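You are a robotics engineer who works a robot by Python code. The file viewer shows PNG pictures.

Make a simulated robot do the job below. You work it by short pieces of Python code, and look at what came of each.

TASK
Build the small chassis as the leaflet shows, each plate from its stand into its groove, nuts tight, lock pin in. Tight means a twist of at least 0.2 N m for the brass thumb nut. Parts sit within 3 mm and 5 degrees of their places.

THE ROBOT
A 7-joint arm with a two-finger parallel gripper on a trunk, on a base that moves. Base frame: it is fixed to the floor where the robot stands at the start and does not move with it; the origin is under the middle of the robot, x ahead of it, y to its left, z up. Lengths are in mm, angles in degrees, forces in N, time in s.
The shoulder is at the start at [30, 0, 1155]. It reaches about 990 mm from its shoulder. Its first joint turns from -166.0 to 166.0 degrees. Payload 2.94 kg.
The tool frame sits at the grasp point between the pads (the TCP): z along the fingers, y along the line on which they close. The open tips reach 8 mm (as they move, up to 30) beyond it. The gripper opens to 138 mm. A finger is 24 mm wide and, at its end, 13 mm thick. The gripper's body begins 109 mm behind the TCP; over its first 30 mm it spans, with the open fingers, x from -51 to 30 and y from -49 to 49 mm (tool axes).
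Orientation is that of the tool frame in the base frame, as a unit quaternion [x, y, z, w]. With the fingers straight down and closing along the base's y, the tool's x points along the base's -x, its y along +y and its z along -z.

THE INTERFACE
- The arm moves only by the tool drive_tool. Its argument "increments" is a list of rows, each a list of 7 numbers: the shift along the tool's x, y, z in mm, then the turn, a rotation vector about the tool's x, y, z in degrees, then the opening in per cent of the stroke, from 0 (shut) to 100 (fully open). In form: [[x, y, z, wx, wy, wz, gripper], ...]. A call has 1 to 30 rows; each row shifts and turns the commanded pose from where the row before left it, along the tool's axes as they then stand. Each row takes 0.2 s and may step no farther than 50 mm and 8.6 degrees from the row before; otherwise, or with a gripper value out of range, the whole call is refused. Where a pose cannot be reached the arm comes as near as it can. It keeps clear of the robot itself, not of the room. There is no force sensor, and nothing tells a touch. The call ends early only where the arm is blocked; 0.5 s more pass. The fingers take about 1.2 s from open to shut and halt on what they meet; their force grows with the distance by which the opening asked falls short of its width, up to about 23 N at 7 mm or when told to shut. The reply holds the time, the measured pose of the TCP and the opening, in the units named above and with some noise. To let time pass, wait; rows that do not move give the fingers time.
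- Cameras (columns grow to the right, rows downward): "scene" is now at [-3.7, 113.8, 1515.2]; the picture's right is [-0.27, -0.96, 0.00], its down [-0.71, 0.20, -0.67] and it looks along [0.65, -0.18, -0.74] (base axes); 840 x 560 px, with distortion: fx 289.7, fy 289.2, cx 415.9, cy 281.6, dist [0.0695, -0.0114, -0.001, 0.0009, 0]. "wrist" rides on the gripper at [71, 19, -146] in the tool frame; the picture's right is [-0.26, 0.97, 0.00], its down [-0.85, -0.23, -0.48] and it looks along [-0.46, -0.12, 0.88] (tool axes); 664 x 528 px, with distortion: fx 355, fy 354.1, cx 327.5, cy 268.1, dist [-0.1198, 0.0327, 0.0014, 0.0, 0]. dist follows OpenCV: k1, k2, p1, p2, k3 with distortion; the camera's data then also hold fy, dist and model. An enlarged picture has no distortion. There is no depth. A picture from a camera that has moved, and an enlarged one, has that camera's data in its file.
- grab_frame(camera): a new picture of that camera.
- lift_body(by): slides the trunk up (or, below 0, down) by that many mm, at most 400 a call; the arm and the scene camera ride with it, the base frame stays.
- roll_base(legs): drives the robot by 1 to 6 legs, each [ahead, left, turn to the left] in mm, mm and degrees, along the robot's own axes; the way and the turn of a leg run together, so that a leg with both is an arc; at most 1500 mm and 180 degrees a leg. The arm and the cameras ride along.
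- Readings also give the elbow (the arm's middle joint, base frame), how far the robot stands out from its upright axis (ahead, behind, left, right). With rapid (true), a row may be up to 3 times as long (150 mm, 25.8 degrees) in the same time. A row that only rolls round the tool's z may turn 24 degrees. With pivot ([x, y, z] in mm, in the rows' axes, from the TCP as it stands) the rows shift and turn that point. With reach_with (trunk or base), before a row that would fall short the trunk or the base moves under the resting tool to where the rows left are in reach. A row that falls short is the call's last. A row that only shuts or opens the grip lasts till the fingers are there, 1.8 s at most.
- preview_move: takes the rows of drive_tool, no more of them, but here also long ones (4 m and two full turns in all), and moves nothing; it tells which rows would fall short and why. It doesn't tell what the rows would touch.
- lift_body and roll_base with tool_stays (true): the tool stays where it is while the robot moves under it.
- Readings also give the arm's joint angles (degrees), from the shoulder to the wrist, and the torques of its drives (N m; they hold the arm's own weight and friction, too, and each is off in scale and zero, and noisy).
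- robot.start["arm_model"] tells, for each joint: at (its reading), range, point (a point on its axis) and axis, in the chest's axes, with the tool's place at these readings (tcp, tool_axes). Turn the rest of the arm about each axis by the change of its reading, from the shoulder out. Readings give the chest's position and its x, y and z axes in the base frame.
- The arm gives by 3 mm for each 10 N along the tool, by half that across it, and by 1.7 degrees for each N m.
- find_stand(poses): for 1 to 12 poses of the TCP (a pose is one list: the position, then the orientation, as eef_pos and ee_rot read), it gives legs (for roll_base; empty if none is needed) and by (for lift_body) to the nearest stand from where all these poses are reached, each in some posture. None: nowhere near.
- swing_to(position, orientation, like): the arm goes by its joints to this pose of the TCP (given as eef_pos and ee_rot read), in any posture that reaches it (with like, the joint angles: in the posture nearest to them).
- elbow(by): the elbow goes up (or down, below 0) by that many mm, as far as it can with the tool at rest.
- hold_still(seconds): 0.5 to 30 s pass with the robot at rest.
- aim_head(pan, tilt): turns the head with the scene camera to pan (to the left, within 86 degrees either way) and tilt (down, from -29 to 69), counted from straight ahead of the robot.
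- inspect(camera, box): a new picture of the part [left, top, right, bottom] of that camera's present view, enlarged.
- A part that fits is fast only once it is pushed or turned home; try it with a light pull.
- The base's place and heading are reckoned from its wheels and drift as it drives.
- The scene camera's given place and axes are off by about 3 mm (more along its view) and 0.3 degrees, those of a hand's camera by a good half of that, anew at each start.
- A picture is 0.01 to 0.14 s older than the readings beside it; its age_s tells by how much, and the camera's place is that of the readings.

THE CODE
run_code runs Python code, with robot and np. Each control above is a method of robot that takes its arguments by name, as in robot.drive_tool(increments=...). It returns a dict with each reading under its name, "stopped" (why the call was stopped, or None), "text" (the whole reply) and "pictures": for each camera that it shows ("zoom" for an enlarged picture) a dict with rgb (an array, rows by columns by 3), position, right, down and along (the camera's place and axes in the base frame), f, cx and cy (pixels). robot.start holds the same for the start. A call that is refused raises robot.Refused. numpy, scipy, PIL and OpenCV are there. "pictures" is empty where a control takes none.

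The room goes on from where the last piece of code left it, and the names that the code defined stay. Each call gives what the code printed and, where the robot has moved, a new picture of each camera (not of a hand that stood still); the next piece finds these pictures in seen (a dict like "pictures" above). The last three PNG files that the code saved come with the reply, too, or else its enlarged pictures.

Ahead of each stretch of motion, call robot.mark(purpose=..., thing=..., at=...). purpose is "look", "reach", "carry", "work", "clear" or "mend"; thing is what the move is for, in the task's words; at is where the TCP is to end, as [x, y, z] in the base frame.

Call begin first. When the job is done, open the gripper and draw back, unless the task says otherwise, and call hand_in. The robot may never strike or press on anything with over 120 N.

Request:
begin()

```text
The code runs in /workdir/runs/start0.
t: 0.0
eef_pos: [221.9, -274.9, 1083.7]
ee_rot: [0.0, 1.0, 0.0, 0.0]
finger_gap: 137.9
joint angles: [5.9, -2.8, -48.0, 124.5, -2.4, 57.4, -52.5]
joint torques: [0.19, -3.39, -0.24, -6.87, 0.13, 0.15, -0.2]
elbow: [33.7, -25.6, 1515.8]
trunk travel left (down, up): [-375.0, 79.0]
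robot x, y, heading: [-0.8, 1.3, -0.0]
stands out: [283.0, 283.0, 283.0, 368.0]
chest position: [-0.6, 0.2, 1156.0]
chest axes: [[1.0, 0.0, 0.0], [0.0, 1.0, 0.0], [0.0, 0.0, 1.0]]
head pan, tilt: [-15.5, 47.6]
at 0 s; pictures: scene, wrist
```

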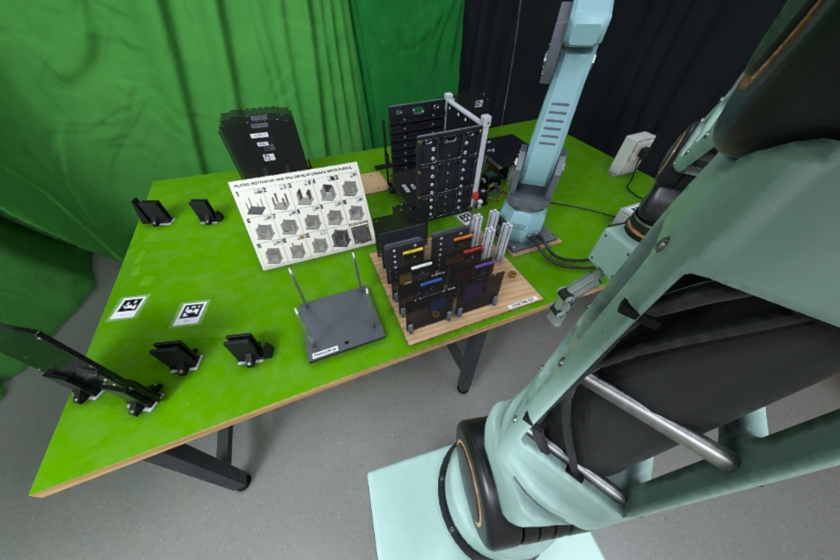

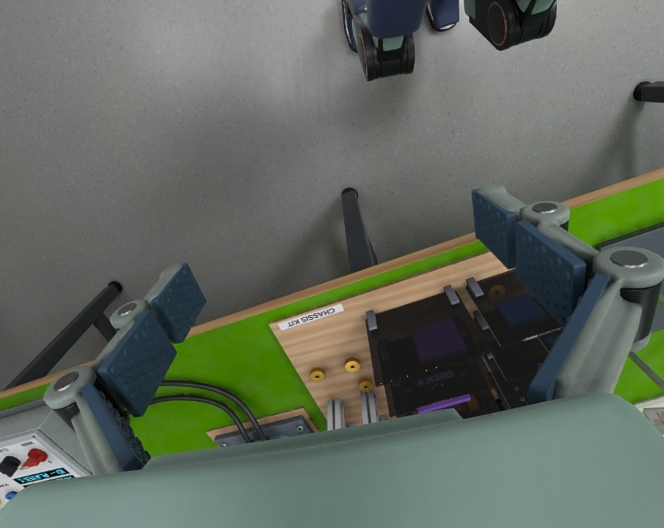

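```python
from PIL import Image
import cv2, json
print(robot.start.keys())
print(robot.start['arm_model'])
def sv(p,name):
    Image.fromarray(np.array(p['rgb']).astype(np.uint8)).save(name)
def insp(cam,box,name=None):
    r=robot.inspect(camera=cam,box=box)
    p=r['pictures']['zoom']
    if name: sv(p,name)
    return p
p=insp('scene',[220,150,385,275],'leaf.png')
print({k:(v if k!='rgb' else np.array(v).shape) for k,v in p.items()})
pk=insp('scene',[365,195,550,350],'kit.png')
pb=insp('scene',[270,240,410,370],'base.png')
```

```text
dict_keys(['stopped', 'text', 't', 'eef_pos', 'ee_rot', 'finger_gap', 'joint angles', 'joint torques', 'elbow', 'trunk travel left (down, up)', 'robot x, y, heading', 'stands out', 'chest position', 'chest axes', 'head pan, tilt', 'pictures', 'arm_model'])
{'at': [5.87, -2.75, -47.99, 124.49, -2.43, 57.37, -52.51], 'range': [[-164.0, 164.0], [-84.0, 118.0], [-147.0, 147.0], [2.0, 147.0], [-164.0, 164.0], [-115.0, 115.0], [-172.0, 172.0]], 'point': [[30.0, 0.0, -140.0], [30.0, 0.0, 0.0], [24.8, 0.5, 107.9], [32.9, -25.9, 360.7], [100.4, -116.2, 329.1], [222.4, -275.2, 200.8], [222.4, -275.3, 130.8]], 'axis': [[0.0, 0.0, -1.0], [0.1022, 0.9948, 0.0], [-0.0478, 0.0049, 0.9988], [0.8066, 0.59, 0.0357], [0.5126, -0.6683, -0.5391], [0.7935, 0.6086, 0.0], [0.0001, -0.0001, -1.0]], 'slides': [False, False, False, False, False, False, False], 'tcp': [222.4, -275.3, -71.2], 'tool_axes': [[-1.0, 0.0001, -0.0001], [0.0001, 1.0, -0.0001], [0.0001, -0.0001, -1.0]]}
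{'position': array([  -3.7,  113.8, 1515.2]), 'right': array([-0.2677, -0.9635,  0.    ]), 'down': array([-0.7112,  0.1976, -0.6746]), 'along': array([ 0.65  , -0.1806, -0.7382]), 'f': 1323.6, 'cx': 925.6, 'cy': 593.1, 'age_s': 0.027, 'rgb': (564, 840, 3)}
at 0 s; pictures: leaf.png, kit.png, base.png
```

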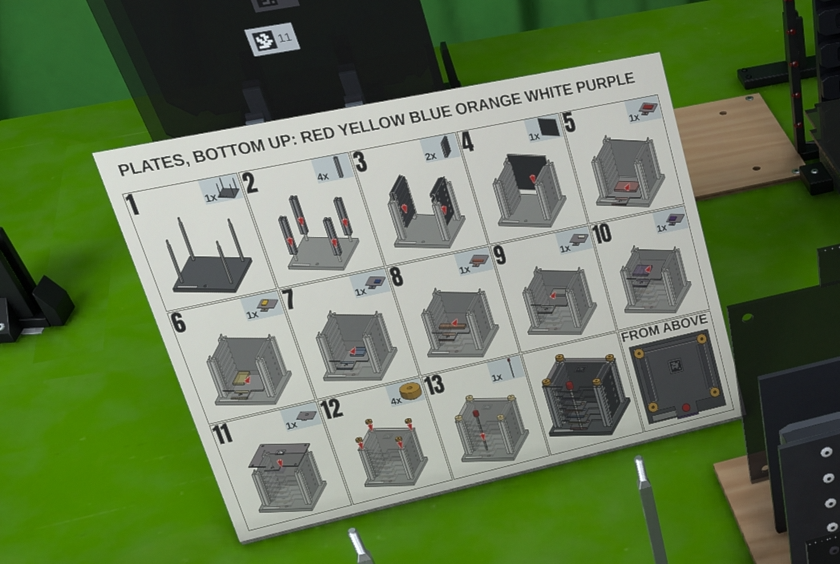

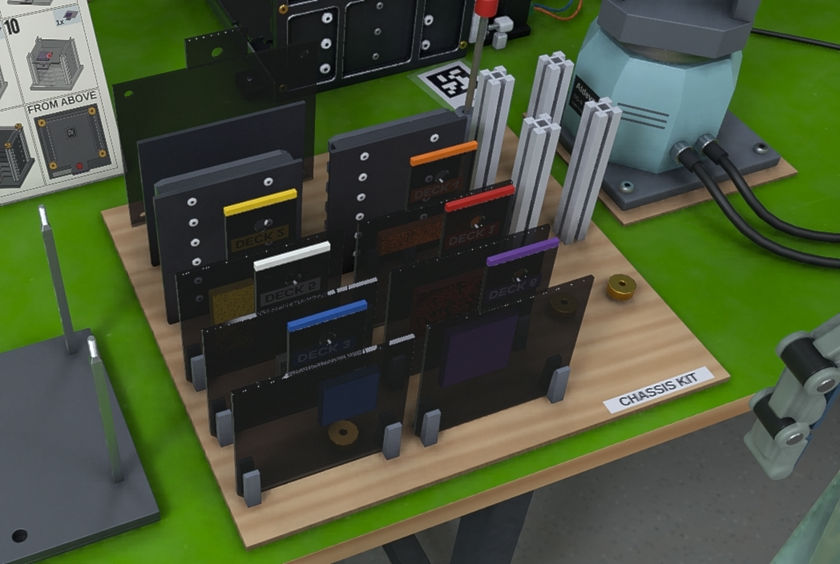

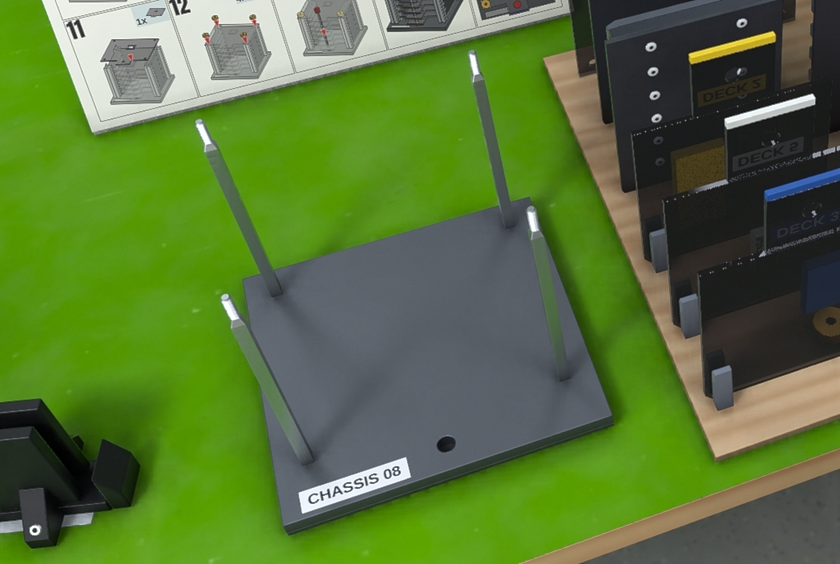

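```python
a=insp('scene',[235,170,305,228],'l1.png')
a=insp('scene',[295,160,370,220],'l2.png')
a=insp('scene',[310,208,380,262],'l3.png')
```

```text
at 0 s; pictures: l1.png, l2.png, l3.png
```

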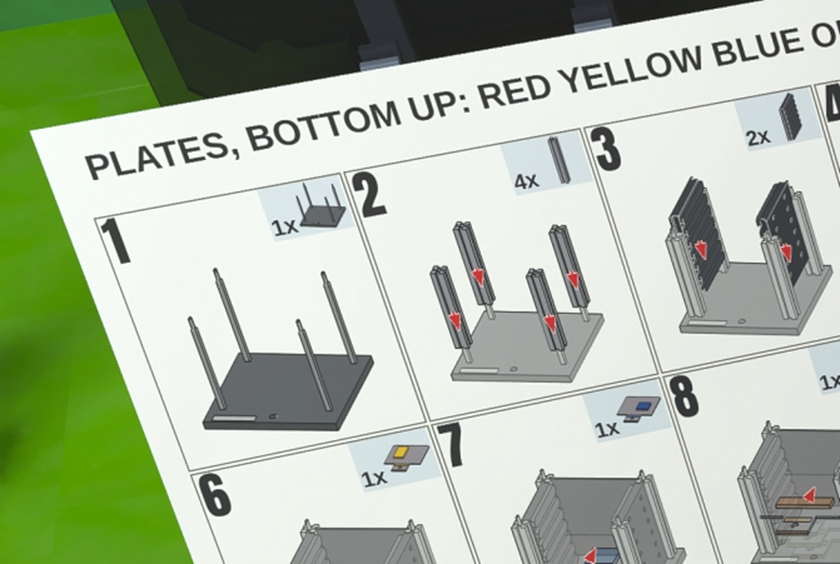

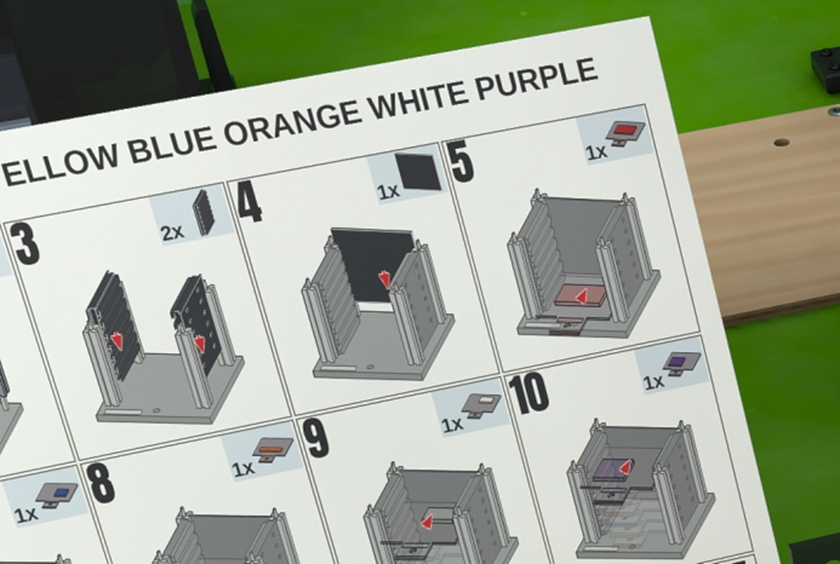

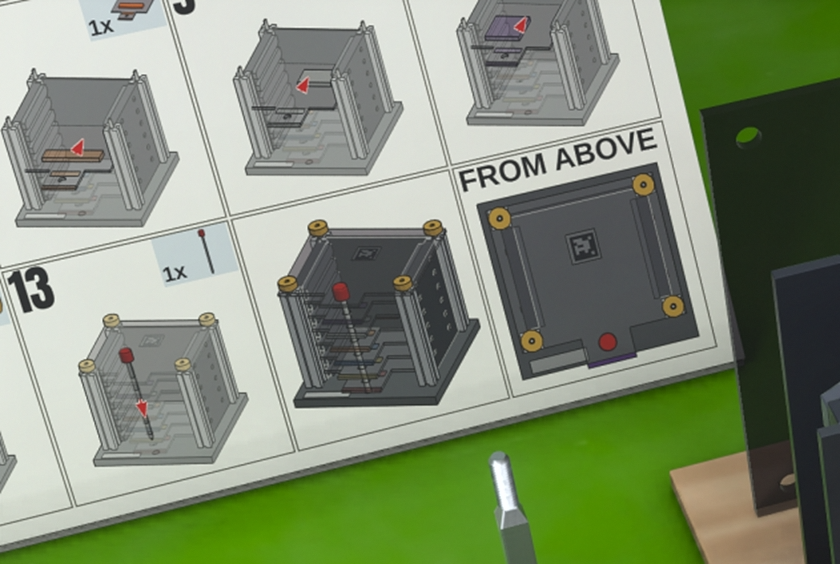

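```python
a=insp('scene',[250,210,325,272],'l1.png')
a=insp('scene',[370,198,450,280],'l2.png')
a=insp('scene',[440,185,525,285],'l3.png')
```

```text
at 0 s; pictures: l1.png, l2.png, l3.png
```

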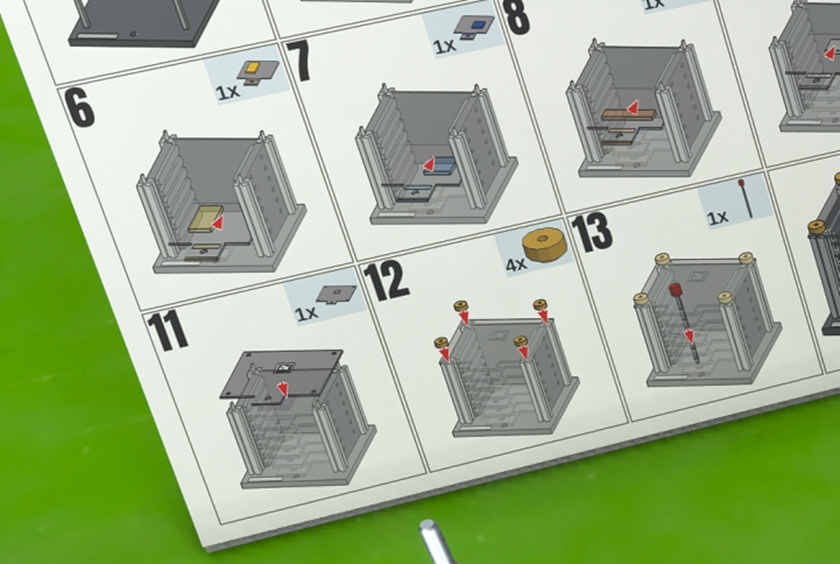

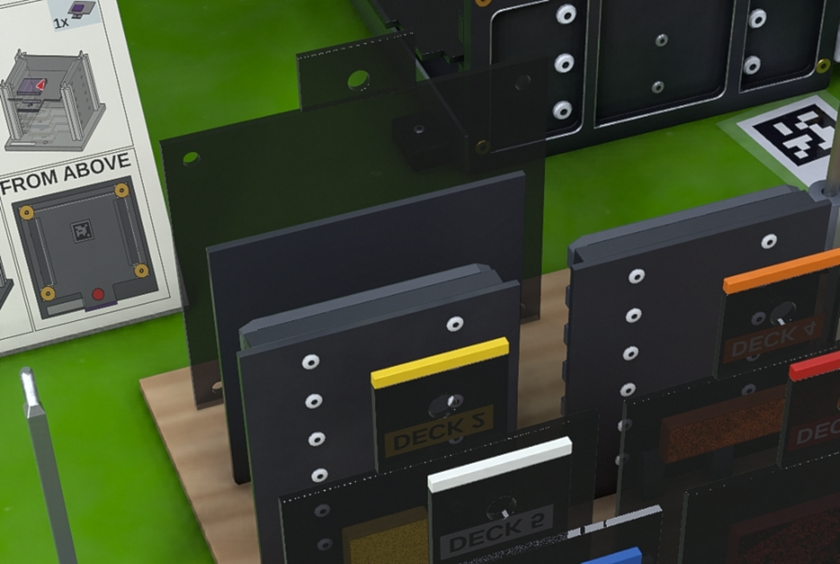

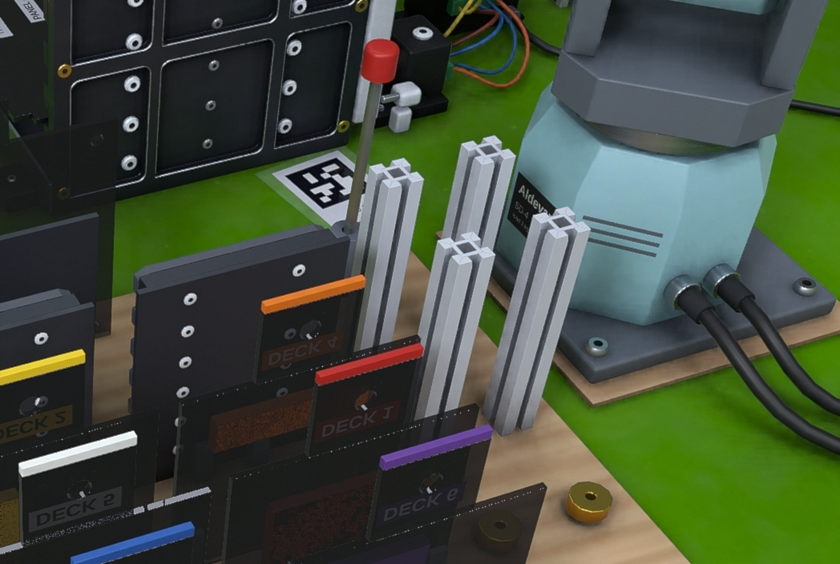

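```python
import pickle, os
from scipy.spatial.transform import Rotation as Rot
from scipy.optimize import least_squares
np.set_printoptions(precision=2,suppress=True,linewidth=150)
for k,v in robot.start['pictures'].items(): print(k,{a:b for a,b in v.items() if a!='rgb'})
DB={}
def Z(cam,box,name):
    r=robot.inspect(camera=cam,box=[int(b) for b in box])
    p=r['pictures']['zoom']; p['cam']=cam
    p['eef']=r.get('eef_pos'); p['rot']=r.get('ee_rot')
    DB[name]=p; sv(p,name+'.png'); 
    return p
r=robot.inspect(camera='wrist',box=[260,300,400,420]); print(r.keys(), r['text'])
Z('wrist',[260,300,400,430],'w0a')
Z('wrist',[350,250,580,430],'w0b')
Z('scene',[395,265,475,345],'s0a')
```

```text
scene {'position': array([  -3.7,  113.8, 1515.2]), 'right': array([-0.27, -0.96,  0.  ]), 'down': array([-0.71,  0.2 , -0.67]), 'along': array([ 0.65, -0.18, -0.74]), 'f': 289.7, 'cx': 415.9, 'cy': 281.6, 'fy': 289.2, 'dist': array([ 0.07, -0.01, -0.  ,  0.  ,  0.  ]), 'model': 'radial', 'age_s': 0.027}
wrist {'position': array([ 150.7, -256.4, 1230.1]), 'right': array([ 0.26,  0.96, -0.  ]), 'down': array([ 0.85, -0.23,  0.48]), 'along': array([ 0.46, -0.13, -0.88]), 'f': 355.0, 'cx': 327.5, 'cy': 268.1, 'fy': 354.1, 'dist': array([-0.12,  0.03,  0.  ,  0.  ,  0.  ]), 'model': 'radial', 'age_s': 0.033}
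dict_keys(['stopped', 'text', '4.22 times; it has an f, cx and cy of its own', 'pictures']) 4.22 times; it has an f, cx and cy of its own
at 0 s; pictures: w0a.png, w0b.png, s0a.png
```

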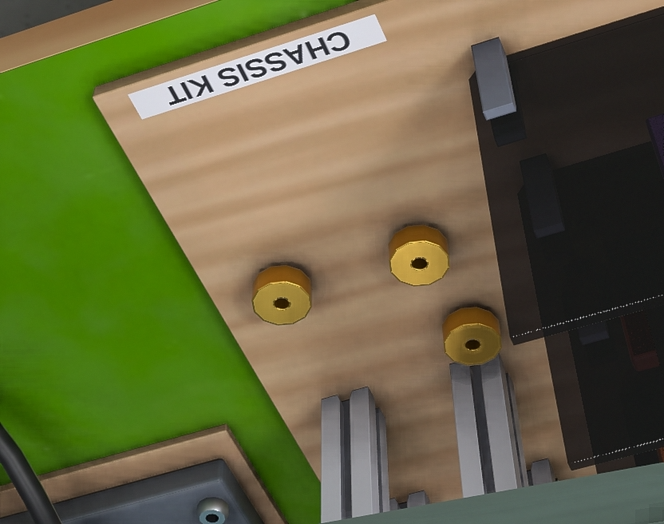

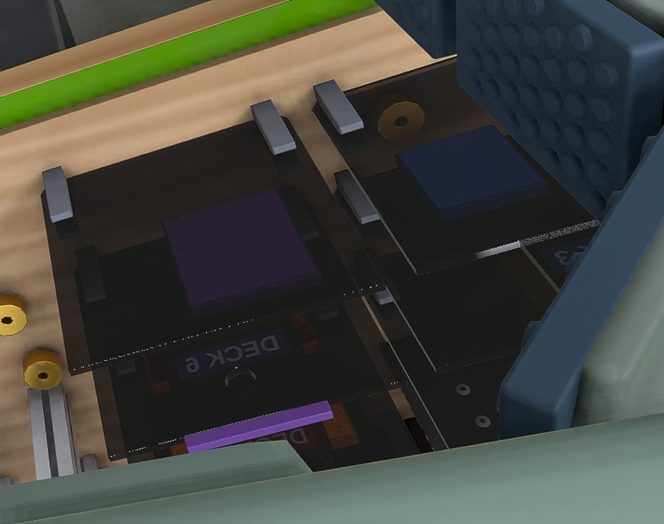

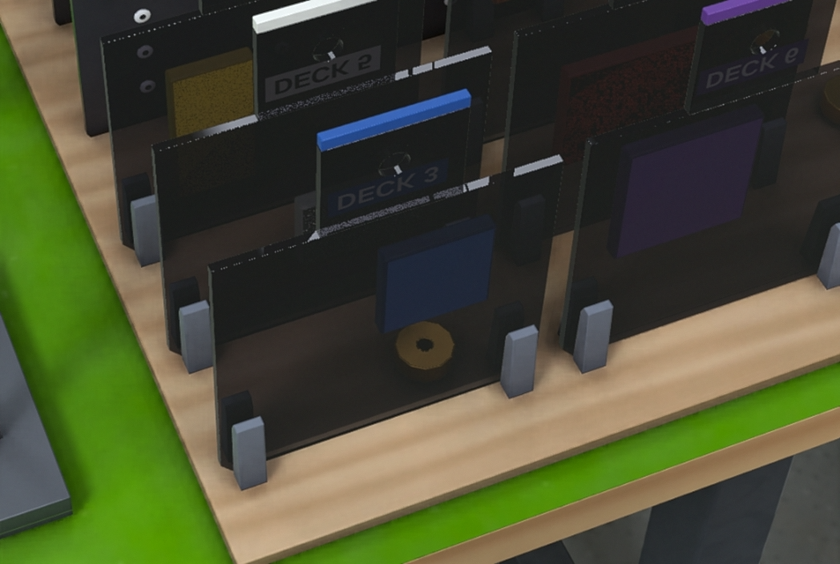

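```python
def ray(p,uv):
    if isinstance(p,str): p=DB[p]
    u,v=uv
    if 'dist' in p and p['dist'] is not None:
        K=np.array([[p['f'],0,p['cx']],[0,p.get('fy',p['f']),p['cy']],[0,0,1]])
        x,y=cv2.undistortPointsIter(np.array([[[u,v]]],float),K,np.array(p['dist'],float),None,None,(cv2.TERM_CRITERIA_COUNT|cv2.TERM_CRITERIA_EPS,50,1e-9))[0,0]
    else:
        x=(u-p['cx'])/p['f']; y=(v-p['cy'])/p['f']
    d=np.array(p['along'])+x*np.array(p['right'])+y*np.array(p['down'])
    return np.array(p['position'],float),d/np.linalg.norm(d)
def proj(p,X):
    if isinstance(p,str): p=DB[p]
    X=np.atleast_2d(np.array(X,float))-np.array(p['position'])
    c=np.stack([X@np.array(p['right']),X@np.array(p['down']),X@np.array(p['along'])],1)
    if 'dist' in p and p['dist'] is not None:
        K=np.array([[p['f'],0,p['cx']],[0,p.get('fy',p['f']),p['cy']],[0,0,1]])
        return cv2.projectPoints(c,np.zeros(3),np.zeros(3),K,np.array(p['dist'],float))[0][:,0]
    return np.stack([p['f']*c[:,0]/c[:,2]+p['cx'],p['f']*c[:,1]/c[:,2]+p['cy']],1)
def onz(p,uv,z):
    o,d=ray(p,uv); return o+d*(z-o[2])/d[2]
def onplane(p,uv,P0,n):
    o,d=ray(p,uv); n=np.array(n,float); return o+d*((np.array(P0)-o)@n)/(d@n)
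def tri(obs):
    A=np.zeros((3,3)); b=np.zeros(3); R=[ray(p,uv) for p,uv in obs]
    for o,d in R:
        M=np.eye(3)-np.outer(d,d); A+=M; b+=M@o
    X=np.linalg.solve(A,b)
    return X,np.array([np.linalg.norm(np.cross(X-o,d)) for o,d in R])
DB['kit']=pk; DB['base']=pb
Z('scene',[480,250,550,320],'s0b')
Z('scene',[280,245,345,320],'s0c')
Z('scene',[330,245,395,345],'s0d')
```

```text
at 0 s; pictures: s0b.png, s0c.png, s0d.png
```

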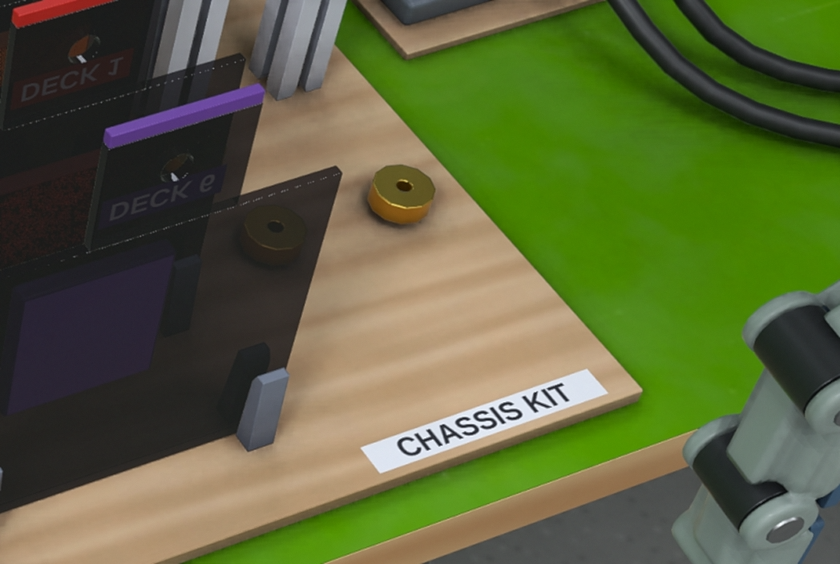

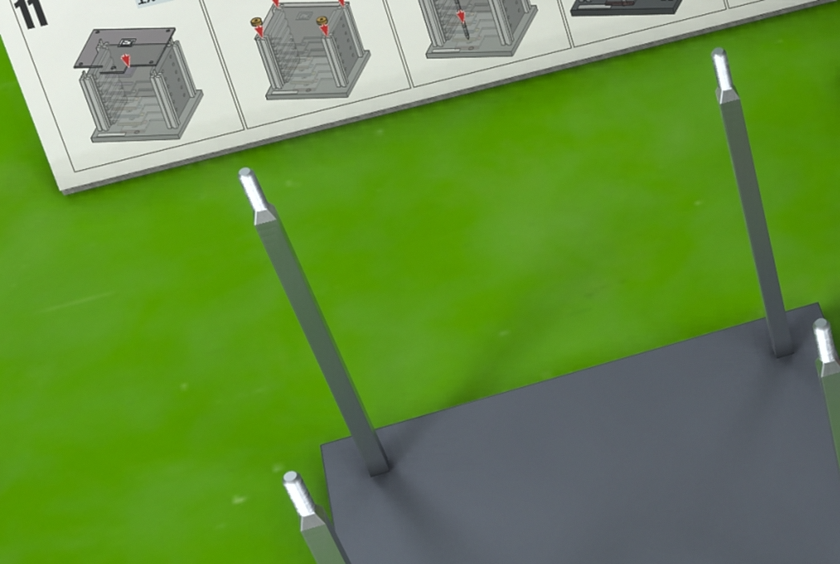

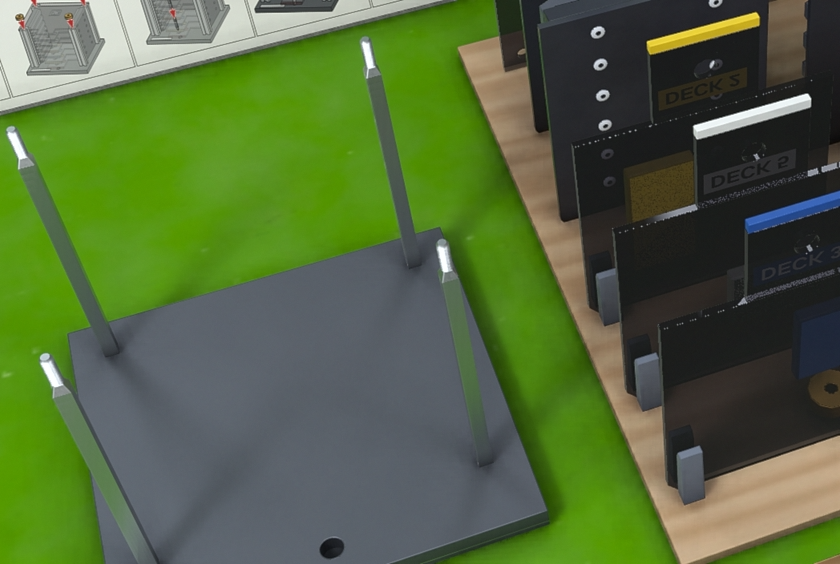

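```python
print(tri([('s0b',(403.5,186)),('w0a',(282,302.5))]))
print(tri([('s0b',(275,227)),('w0a',(420,263))]))
print(tri([('s0b',(642,390)),('w0a',(93,96))]))
print(tri([('s0b',(607,392)),('w0a',(128,94))]))
print(tri([('s0b',(380,473)),('w0a',(376,14))]))
print(tri([('s0b',(360,449)),('w0a',(387,40))]))
print('nut4',tri([('s0a',(425,345)),('w0b',(401,121))]))
print('purple', tri([('s0b',(262,86)),('w0b',(186,447))]),tri([('s0b',(104,131)),('w0b',(332,412))]))
print('corner', tri([('s0b',(340,170)),('w0a',(512,342))]))
```

```text
(array([ 577.21, -390.91,  796.1 ]), array([1.33, 1.33]))
(array([ 570.99, -328.12,  795.23]), array([1.07, 1.07]))
(array([ 457.67, -435.81,  785.75]), array([0.97, 0.97]))
(array([ 460.75, -422.06,  785.31]), array([1., 1.]))
(array([ 449.81, -316.3 ,  783.84]), array([0.6, 0.6]))
(array([ 463.79, -315.32,  782.27]), array([0.42, 0.42]))
nut4 (array([486.64, -85.21, 792.36]), array([0.68, 0.68]))
purple (array([ 491.6 , -245.34,  969.21]), array([1.83, 1.83])) (array([ 486.62, -185.93,  968.68]), array([1.56, 1.56]))
corner (array([ 492.26, -287.48,  918.25]), array([0.71, 0.71]))
at 0 s; pictures: none, as the robot has not moved
```

```python
zb=784
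for n,uv in dict(FL=(248,547),FR=(729,377),BL=(101,210)).items(): print('board',n,onz('kit',uv,zb))
print('table edge',onz('s0b',(330,563),778),onz('s0b',(693,430),778))
for z in (788,790,792):
  print('base z',z)
  for n,uv in dict(FL=(284,524),FR=(612,415),BR=(529,198),BL=(244,279),hole=(446,444),rFL=(305,461),rFR=(564,377),rBR=(508,225),rBL=(276,293)).items(): print('  ',n,onz('base',uv,z))
def vert(p,uv,xy):
    o,d=ray(p,uv); t=((np.array(xy[:2])-o[:2])@d[:2])/(d[:2]@d[:2]); return o+t*d
for uvb,uvt in [((305,461),(224,297)),((564,377),(531,209)),((508,225),(472,53)),((276,293),(199,122))]:
    b=onz('base',uvb,790); print(b,vert('base',uvt,b))
b=onz('base',(284,524),790); print(vert('base',(288,533),b))
```

```text
board FL [408.86  17.92 784.  ]
board FR [ 459.26 -436.12  784.  ]
board BL [827.13  64.37 784.  ]
table edge [ 420.52 -281.29  778.  ] [ 440.09 -450.55  778.  ]
base z 788
   FL [433.69 291.86 788.  ]
   FR [456.37  78.34 788.  ]
   BR [664.17 101.46 788.  ]
   BL [641.18 314.19 788.  ]
   hole [463.88 187.71 788.  ]
   rFL [475.75 277.39 788.  ]
   rFR [494.75 103.99 788.  ]
   rBR [641.21 121.06 788.  ]
   rBL [621.74 292.02 788.  ]
base z 790
   FL [432.49 291.37 790.  ]
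   FR [455.11  78.44 790.  ]
   BR [662.33 101.5  790.  ]
   BL [639.41 313.63 790.  ]
   hole [462.59 187.5  790.  ]
   rFL [474.44 276.94 790.  ]
   rFR [493.38 104.02 790.  ]
   rBR [639.44 121.04 790.  ]
   rBL [620.02 291.53 790.  ]
base z 792
   FL [431.29 290.88 792.  ]
   FR [453.84  78.54 792.  ]
   BR [660.49 101.53 792.  ]
   BL [637.64 313.08 792.  ]
   hole [461.31 187.3  792.  ]
   rFL [473.12 276.49 792.  ]
   rFR [492.01 104.05 792.  ]
   rBR [637.66 121.02 792.  ]
   rBL [618.3  291.04 792.  ]
[474.44 276.94 790.  ] [474.69 276.18 964.53]
[493.38 104.02 790.  ] [493.4  104.67 964.35]
[639.44 121.04 790.  ] [639.44 120.53 963.18]
[620.02 291.53 790.  ] [620.04 291.46 963.77]
[432.28 291.89 778.69]
at 0 s; pictures: none, as the robot has not moved
```

```python
Z('scene',[462,203,520,245],'s0e')
Z('scene',[425,215,485,265],'s0f')
Z('scene',[372,205,435,260],'s0g')
for n in ['s0e','s0f','s0g']: print(DB[n]['f'])
```

```text
3898.6
3272.7
2989.3
at 0 s; pictures: s0e.png, s0f.png, s0g.png
```

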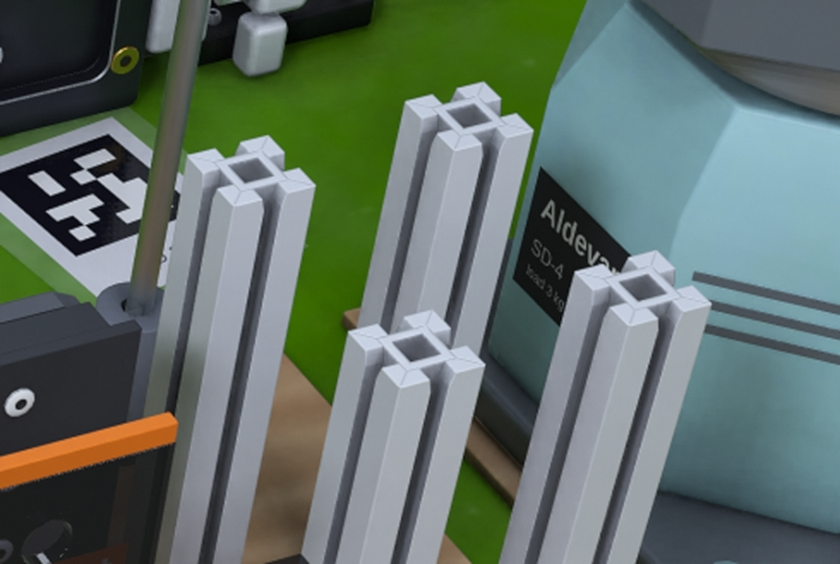

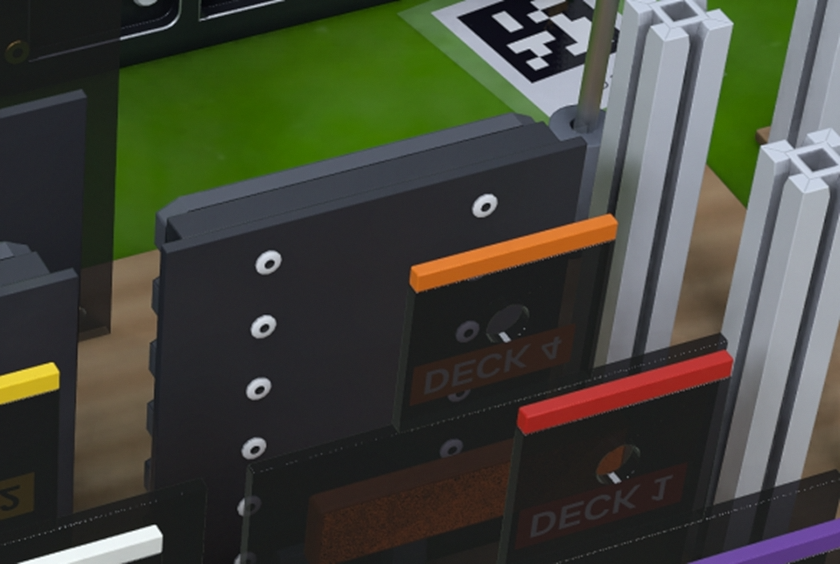

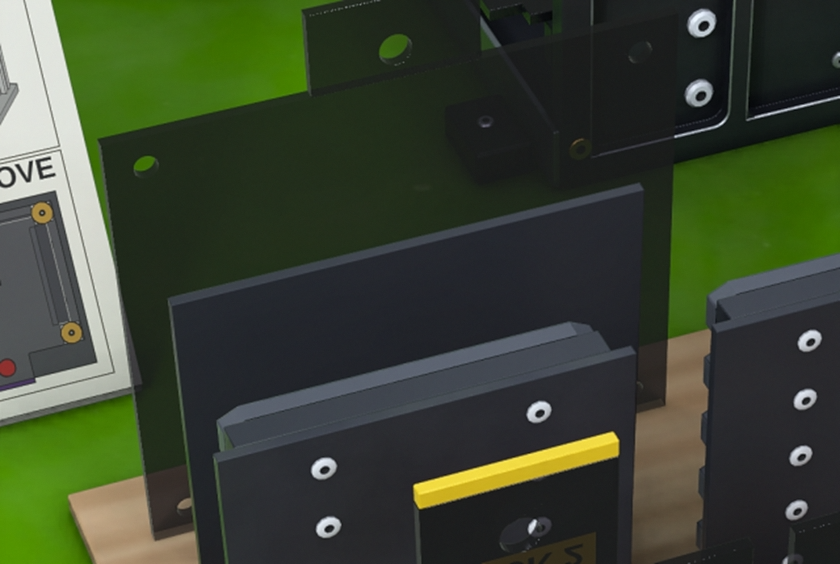

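```python
yaw=np.radians(6.3)
U=np.array([np.cos(yaw),np.sin(yaw),0]); V=np.array([-np.sin(yaw),np.cos(yaw),0]); Wz=np.array([0,0,1.])
def uvz(X): X=np.array(X); return np.array([X@U,X@V,X[2]])
b=onz('s0b',(280,99),784); print('post bottom corner',b,uvz(b)); t=vert('s0e',(628,324),b); print(t)
zt=t[2]
for n,uv in dict(FR=(643,287),FL=(416,348),BR=(468,115),BL=(251,170)).items(): 
    X=onz('s0e',uv,zt); print(n,X,uvz(X))
for uv in [(574,272),(656,251),(712,299),(628,324)]: print(uvz(onz('s0e',uv,zt)))
for uv in [(620,281),(649,273),(668,292),(638,301)]: print('bore',uvz(onz('s0e',uv,zt)))
# lid
b1=onz('s0g',(154,540),784); b2=onz('s0g',(666,405),784); print('lid',uvz(b1),uvz(b2),uvz(vert('s0g',(100,141),b1)))
for uv in [(146,166),(639,52),(395,49),(304,12),(308,95),(185,506),(641,386)]: print(uvz(onplane('s0g',uv,b1,U)))
# back
b1=onz('s0d',(538,132),784); print('back',uvz(b1)); 
for uv in [(171,304),(643,191)]: print(uvz(onplane('s0g',uv,b1,U)))
b1=onz('s0d',(561,220),784); print('side',uvz(b1)); 
for uv in [(217,461),(635,354)]: print(uvz(onplane('s0g',uv,b1,U)))
for uv in [(163,252),(586,145)]: print(uvz(onplane('s0f',uv,b1,U)))
b1=onz('s0a',(221,468),784); print('blue',uvz(b1)); 
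for uv in [(211,270),(563,161),(320,153),(471,105),(318,139),(395,165),(317,237)]: print(uvz(onplane('s0a',uv,b1,U)))
print(uvz(onz('s0a',(170,353),784)),uvz(onz('s0a',(124,246),784)),uvz(onz('s0a',(563,349),784)))
for n,uv in dict(FL=(284,524),FR=(612,415),BR=(529,198),BL=(244,279),hole=(446,444),rFL=(305,461),rFR=(564,377),rBR=(508,225),rBL=(276,293)).items(): print('  ',n,uvz(onz('base',uv,790)))
```

```text
post bottom corner [ 652.78 -373.2   784.  ] [ 607.88 -442.58  784.  ]
[ 654.08 -371.44  939.53]
FR [ 666.46 -381.87  939.53] [ 620.53 -452.7   939.53]
FL [ 659.15 -318.11  939.53] [ 620.26 -388.52  939.53]
BR [ 744.43 -372.97  939.53] [ 699.01 -452.41  939.53]
BL [ 737.06 -309.61  939.53] [ 698.63 -388.62  939.53]
[ 631.96 -440.46  939.53]
[ 631.77 -463.98  939.53]
[ 610.22 -465.52  939.53]
[ 609.37 -440.97  939.53]
bore [ 624.67 -448.86  939.53]
bore [ 624.79 -457.27  939.53]
bore [ 616.56 -457.2   939.53]
bore [ 616.22 -448.38  939.53]
lid [793.01 -48.6  784.  ] [ 792.94 -248.4   784.  ] [793.09 -48.21 955.5 ]
[793.01 -61.94 942.32]
[ 793.01 -233.55  942.34]
[ 793.01 -147.63  964.82]
[ 793.01 -118.06  985.73]
[ 793.01 -117.47  955.02]
[793.01 -61.32 796.09]
[ 793.01 -237.93  796.42]
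back [731.09 -51.81 784.  ]
[731.09 -50.73 935.47]
[ 731.09 -208.84  934.67]
side [654.49 -42.06 784.  ]
[654.49 -41.45 937.  ]
[ 654.49 -173.55  936.6 ]
[ 654.49 -199.67  937.25]
[ 654.49 -333.1   936.4 ]
blue [454.57 -35.7  784.  ]
[454.57 -35.1  918.15]
[ 454.57 -180.95  917.48]
[454.57 -78.16 965.49]
[ 454.57 -137.84  966.85]
[454.57 -77.28 973.38]
[ 454.57 -108.38  946.06]
[454.57 -77.57 918.06]
[518.16 -35.72 784.  ] [582.63 -36.36 784.  ] [ 456.03 -196.62  784.  ]
   FL [461.85 242.15 790.  ]
   FR [460.97  28.02 790.  ]
   BR [669.47  28.21 790.  ]
   BL [669.96 241.58 790.  ]
   hole [480.37 135.61 790.  ]
   rFL [501.96 223.2  790.  ]
   rFR [501.82  49.25 790.  ]
   rBR [648.86  50.14 790.  ]
   rBL [648.27 221.73 790.  ]
at 0 s; pictures: none, as the robot has not moved
```

```python
for i in range(4):
    r=robot.grab_frame(camera='wrist'); p=list(r['pictures'].values())[0]
    print(r.keys(), p['position'],np.array(p['along'])*1000,np.array(p['right'])*1000)
print(r['text'])
S0=robot.start['pictures']['scene']
for uv in [(368,472),(495,440),(378,558),(600,556)]:
    print(uv,onz(S0,uv,1015))
for uv in [(463,392),(243,490)]: print('leg',uvz(onz(S0,uv,0)))
for uv in [(30,495),(152,182),(600,290)]: print('tablecorner',uvz(onz(S0,uv,778)))
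def W(u,v,z): return u*U+v*V+z*Wz
def Rtool(zdir,ydir):
    z=np.array(zdir,float); z/=np.linalg.norm(z); y=np.array(ydir,float); y=y-z*(y@z); y/=np.linalg.norm(y)
    return np.stack([np.cross(y,z),y,z],1)
def pose(P,R): return list(map(float,P))+list(map(float,Rot.from_matrix(R).as_quat()))
Rd=Rtool(-Wz,V); Ru=Rtool(-Wz,U); Rh=Rtool(U,Wz)
A=[pose(W(699,-452,930),Rd),pose(W(699,-452,1100),Rd),pose(W(648,222,1130),Rd),pose(W(648,222,930),Rd),pose(W(502,50,930),Rd),pose(W(733,-130,930),Ru),pose(W(733,-130,1100),Ru)]
print(robot.find_stand(poses=A)['text'])
B=[pose(W(456,-108,970),Ru),pose(W(585,-269,970),Ru),pose(W(585,-269,1170),Ru),pose(W(300,136,810),Rh),pose(W(460,136,810),Rh),pose(W(300,136,930),Rh)]
print(robot.find_stand(poses=B)['text'])
print(robot.find_stand(poses=A[:6]+B)['text'])
```

```text
dict_keys(['stopped', 'text', 'taken', 'pictures']) [ 150.7 -256.4 1230.1] [ 460.1 -126.2 -878.9] [262.5 965.   -1. ]
dict_keys(['stopped', 'text', 'taken', 'pictures']) [ 150.7 -256.4 1230.1] [ 460.1 -126.2 -878.9] [262.5 965.   -1. ]
dict_keys(['stopped', 'text', 'taken', 'pictures']) [ 150.7 -256.4 1230.1] [ 460.1 -126.2 -878.9] [262.5 965.   -1. ]
dict_keys(['stopped', 'text', 'taken', 'pictures']) [ 150.7 -256.4 1230.1] [ 460.1 -126.2 -878.9] [262.5 965.   -1. ]
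taken
(368, 472) [  97.46  157.25 1015.  ]
(495, 440) [  86.15  -37.04 1015.  ]
(378, 558) [   9.18  158.35 1015.  ]
(600, 556) [ -57.6  -102.13 1015.  ]
leg [ 478.22 -338.59    0.  ]
leg [469.71 703.7    0.  ]
tablecorner [388.41 774.44 778.  ]
tablecorner [1679.63  776.    778.  ]
tablecorner [ 375.15 -682.11  778.  ]
legs: [[225.0, -75.0, 0.0]]
by: 0.0
legs: [[150.0, -75.0, 0.0]]
by: 0.0
legs: [[150.0, -75.0, 0.0]]
by: 0.0
at 0 s; pictures: scene, wrist
```

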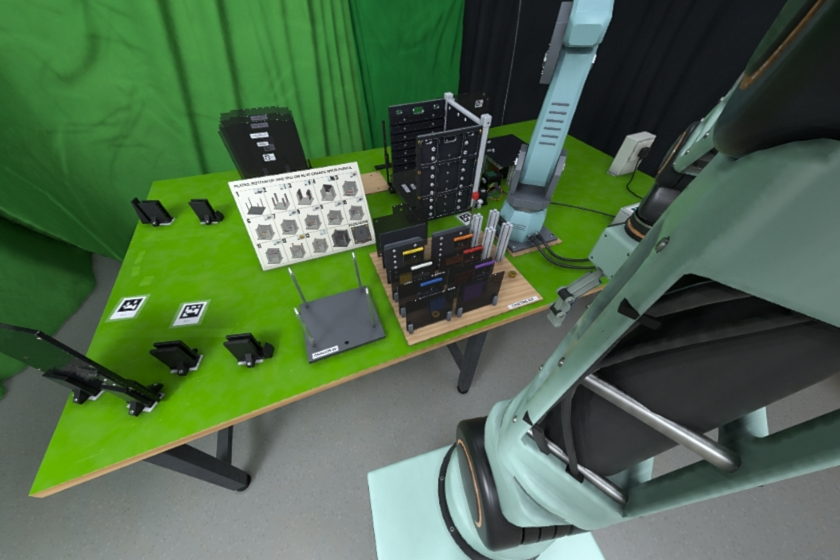

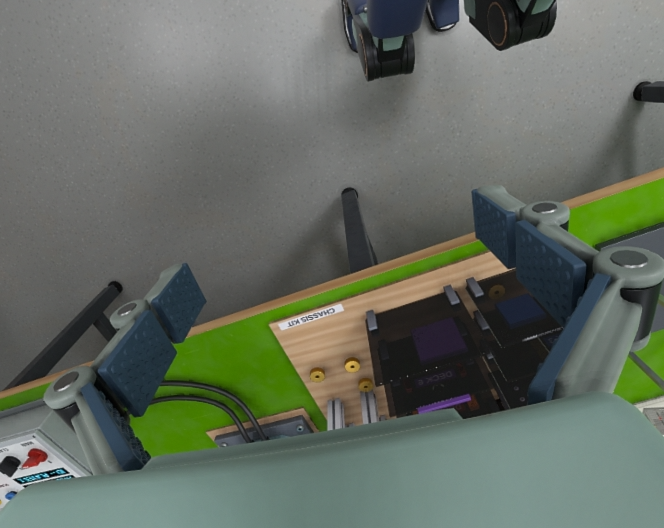

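```python
AM=robot.start['arm_model']
def fk(q,full=False):
    T=np.eye(4); pts=[]
    for i in range(7):
        a=np.array(AM['axis'][i]); a=a/np.linalg.norm(a); p=np.array(AM['point'][i])
        pts.append((T@np.r_[p,1])[:3])
        R=Rot.from_rotvec(a*np.radians(q[i]-AM['at'][i])).as_matrix()
        M=np.eye(4); M[:3,:3]=R; M[:3,3]=p-R@p; T=T@M
    P=(T@np.r_[AM['tcp'],1])[:3]; R=T[:3,:3]@np.array(AM['tool_axes']).T
    return (P,R,pts) if full else (P,R)
class St: pass
st=St(); st.P=np.array([222.,-275.,1084.]); st.R=Rot.from_quat([0,1,0,0]).as_matrix(); st.g=100.; st.r=robot.start
def rows_from(poses,P=None,R=None):
    P=st.P.copy() if P is None else P; R=st.R.copy() if R is None else R; rows=[]
    for (p,r,g) in poses:
        d=R.T@(p-P); w=np.degrees(Rot.from_matrix(R.T@r).as_rotvec())
        rows.append([float(x) for x in (*d,*w,g)]); P=p; R=r
    return rows
def prev(poses,shift=np.zeros(3)):
    return robot.preview_move(increments=rows_from([(p-shift,r,g) for p,r,g in poses]))['text']
sh=np.array([170,-75,0.])
print(prev([(W(620,-388,1000),Rd,40),(W(699,-452,1000),Rd,40),(W(699,-452,920),Rd,40),(W(699,-452,1130),Rd,40),(W(648,222,1130),Rd,40),(W(648,222,920),Rd,40),(W(648,222,1130),Rd,40),(W(733,-130,1100),Ru,40),(W(733,-130,920),Ru,40),(W(795,-148,980),Ru,40),(W(795,-148,1180),Ru,40)],sh))
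```

```text
every row is in reach
at 0 s; pictures: scene, wrist
```

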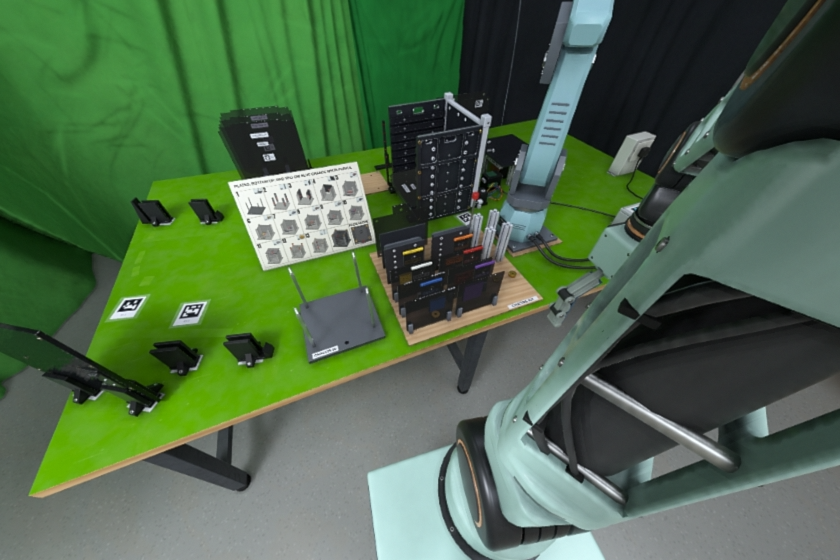

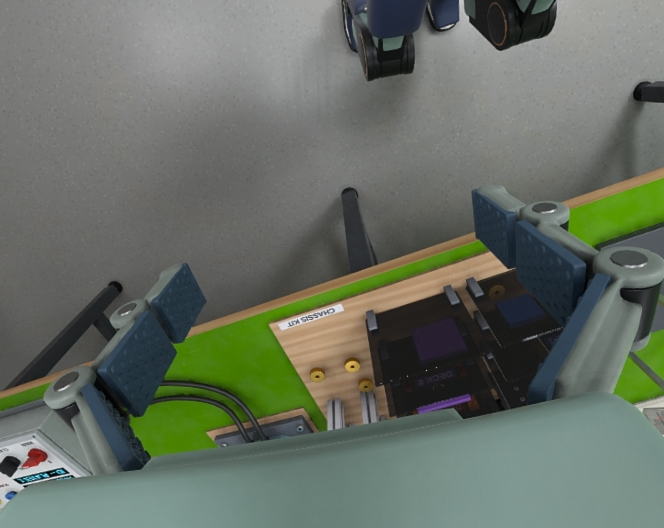

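```python
Z('scene',[455,185,505,225],'s0h')
Z('scene',[282,258,342,365],'s0i')
Z('scene',[340,245,392,345],'s0j')
```

```text
at 0 s; pictures: s0h.png, s0i.png, s0j.png
```

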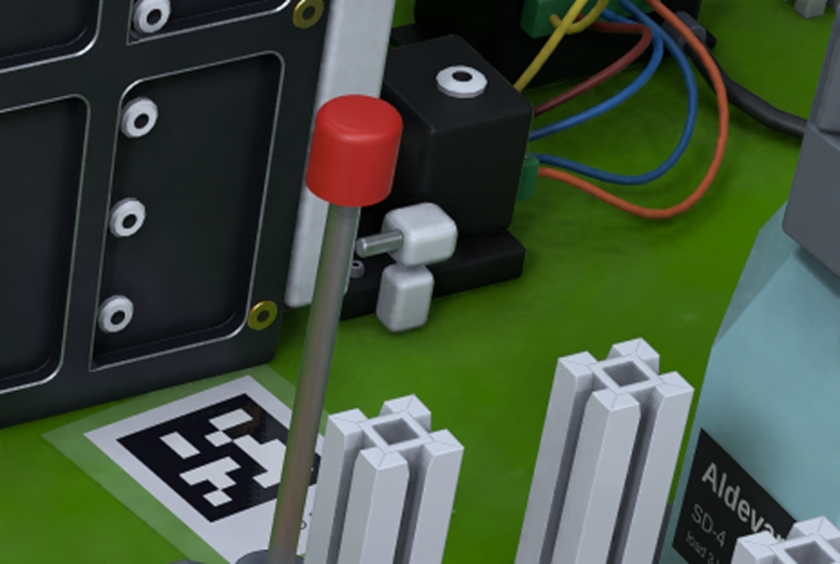

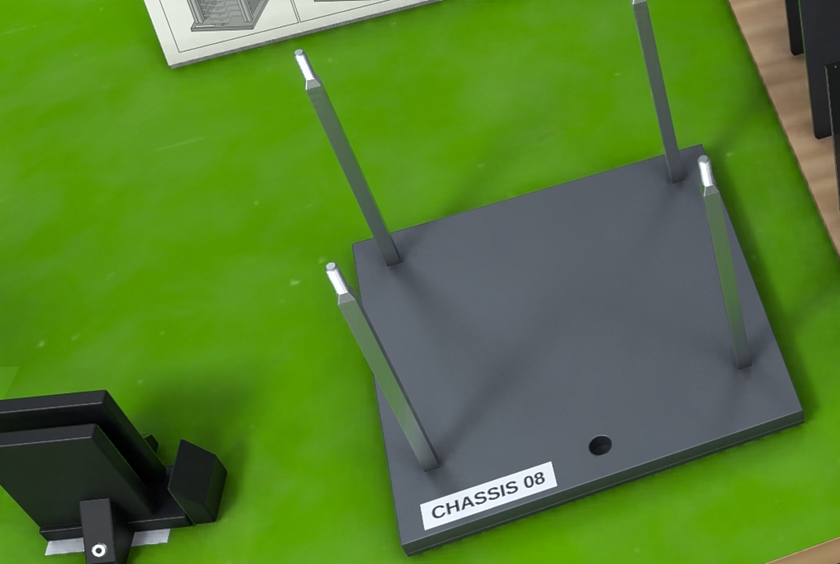

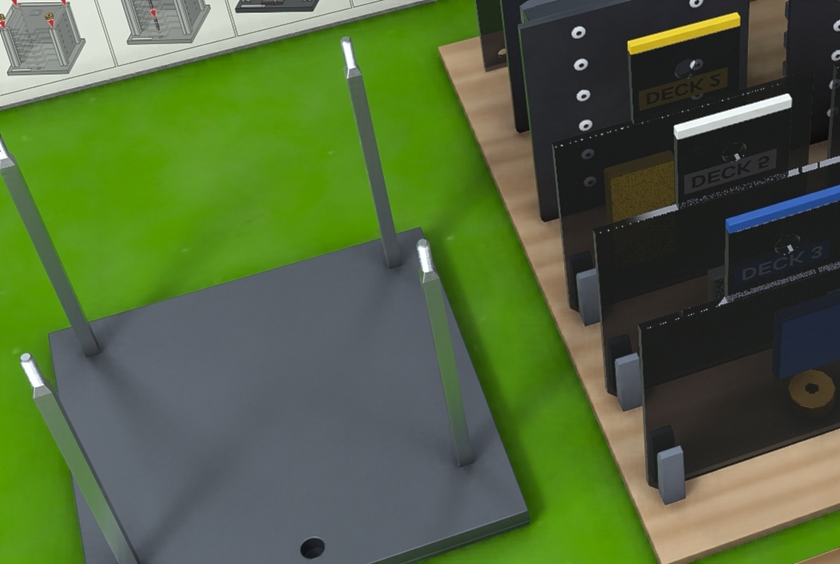

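```python
def show(r):
    st.r=r
    P=np.array(r['eef_pos']); R=Rot.from_quat(r['ee_rot']).as_matrix()
    st.mP=P; st.mR=R
    print('t',r['t'],'stopped',r['stopped'],'| uvz',uvz(P),'err',uvz(P-st.P),'roterr',np.degrees(Rot.from_matrix(R@st.R.T).as_rotvec()),'gap',r['finger_gap'])
    print('  q',np.array(r['joint angles']),'tq',np.array(r['joint torques']),'base',r['robot x, y, heading'],'chest',r['chest position'])
robot.mark(purpose='reach',thing='first post',at=[392,-350,1084])
r=robot.roll_base(legs=[[170,-75,0]])
print(r['text'])
st.P=np.array(r['eef_pos']); st.R=Rot.from_quat(r['ee_rot']).as_matrix()
show(r)
```

```text
t: 1.8
eef_pos: [386.7, -349.6, 1084.4]
ee_rot: [0.0, 1.0, 0.0, 0.0]
finger_gap: 137.9
joint angles: [5.9, -2.8, -48.0, 124.5, -2.4, 57.4, -52.5]
joint torques: [0.28, -3.5, -0.2, -6.67, 0.16, 0.14, -0.18]
elbow: [198.0, -102.2, 1515.2]
trunk travel left (down, up): [-375.0, 79.0]
robot x, y, heading: [158.4, -73.0, -0.1]
stands out: [283.0, 283.0, 283.0, 368.0]
chest position: [162.9, -74.4, 1156.2]
chest axes: [[1.0, -0.0001, -0.0001], [0.0001, 1.0, 0.0], [0.0001, 0.0, 1.0]]
head pan, tilt: [-15.5, 47.6]
t 1.8 stopped None | uvz [ 346.   -389.92 1084.4 ] err [0. 0. 0.] roterr [0. 0. 0.] gap 137.9
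  q [  5.9  -2.8 -48.  124.5  -2.4  57.4 -52.5] tq [ 0.28 -3.5  -0.2  -6.67  0.16  0.14 -0.18] base [158.4, -73.0, -0.1] chest [162.9, -74.4, 1156.2]
at 2 s; pictures: scene, wrist
```

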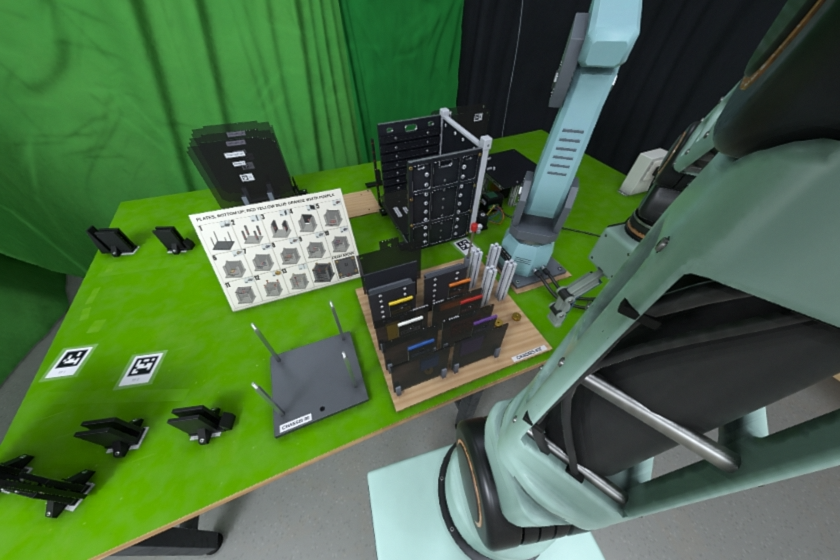

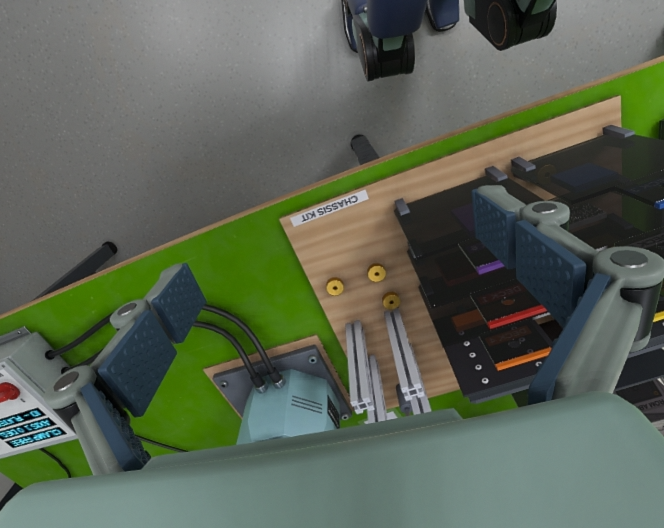

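```python
def keep(name):
    for k in seen:
        p=dict(seen[k]); p['cam']=k; p['eef']=st.mP.copy(); p['R']=st.mR.copy(); DB[name+'_'+k[0]]=p
def Z(cam,box,name,save=True):
    r=robot.inspect(camera=cam,box=[int(round(b)) for b in box])
    p=r['pictures']['zoom']; p['cam']=cam; p['eef']=st.mP.copy(); p['R']=st.mR.copy()
    DB[name]=p
    if save: sv(p,name+'.png')
    return p
keep('v1')
Z('scene',[240,295,380,440],'s1a')
Z('scene',[455,218,525,290],'s1b')
Z('wrist',[320,255,440,425],'w1a')
```

```text
at 2 s; pictures: s1a.png, s1b.png, w1a.png
```

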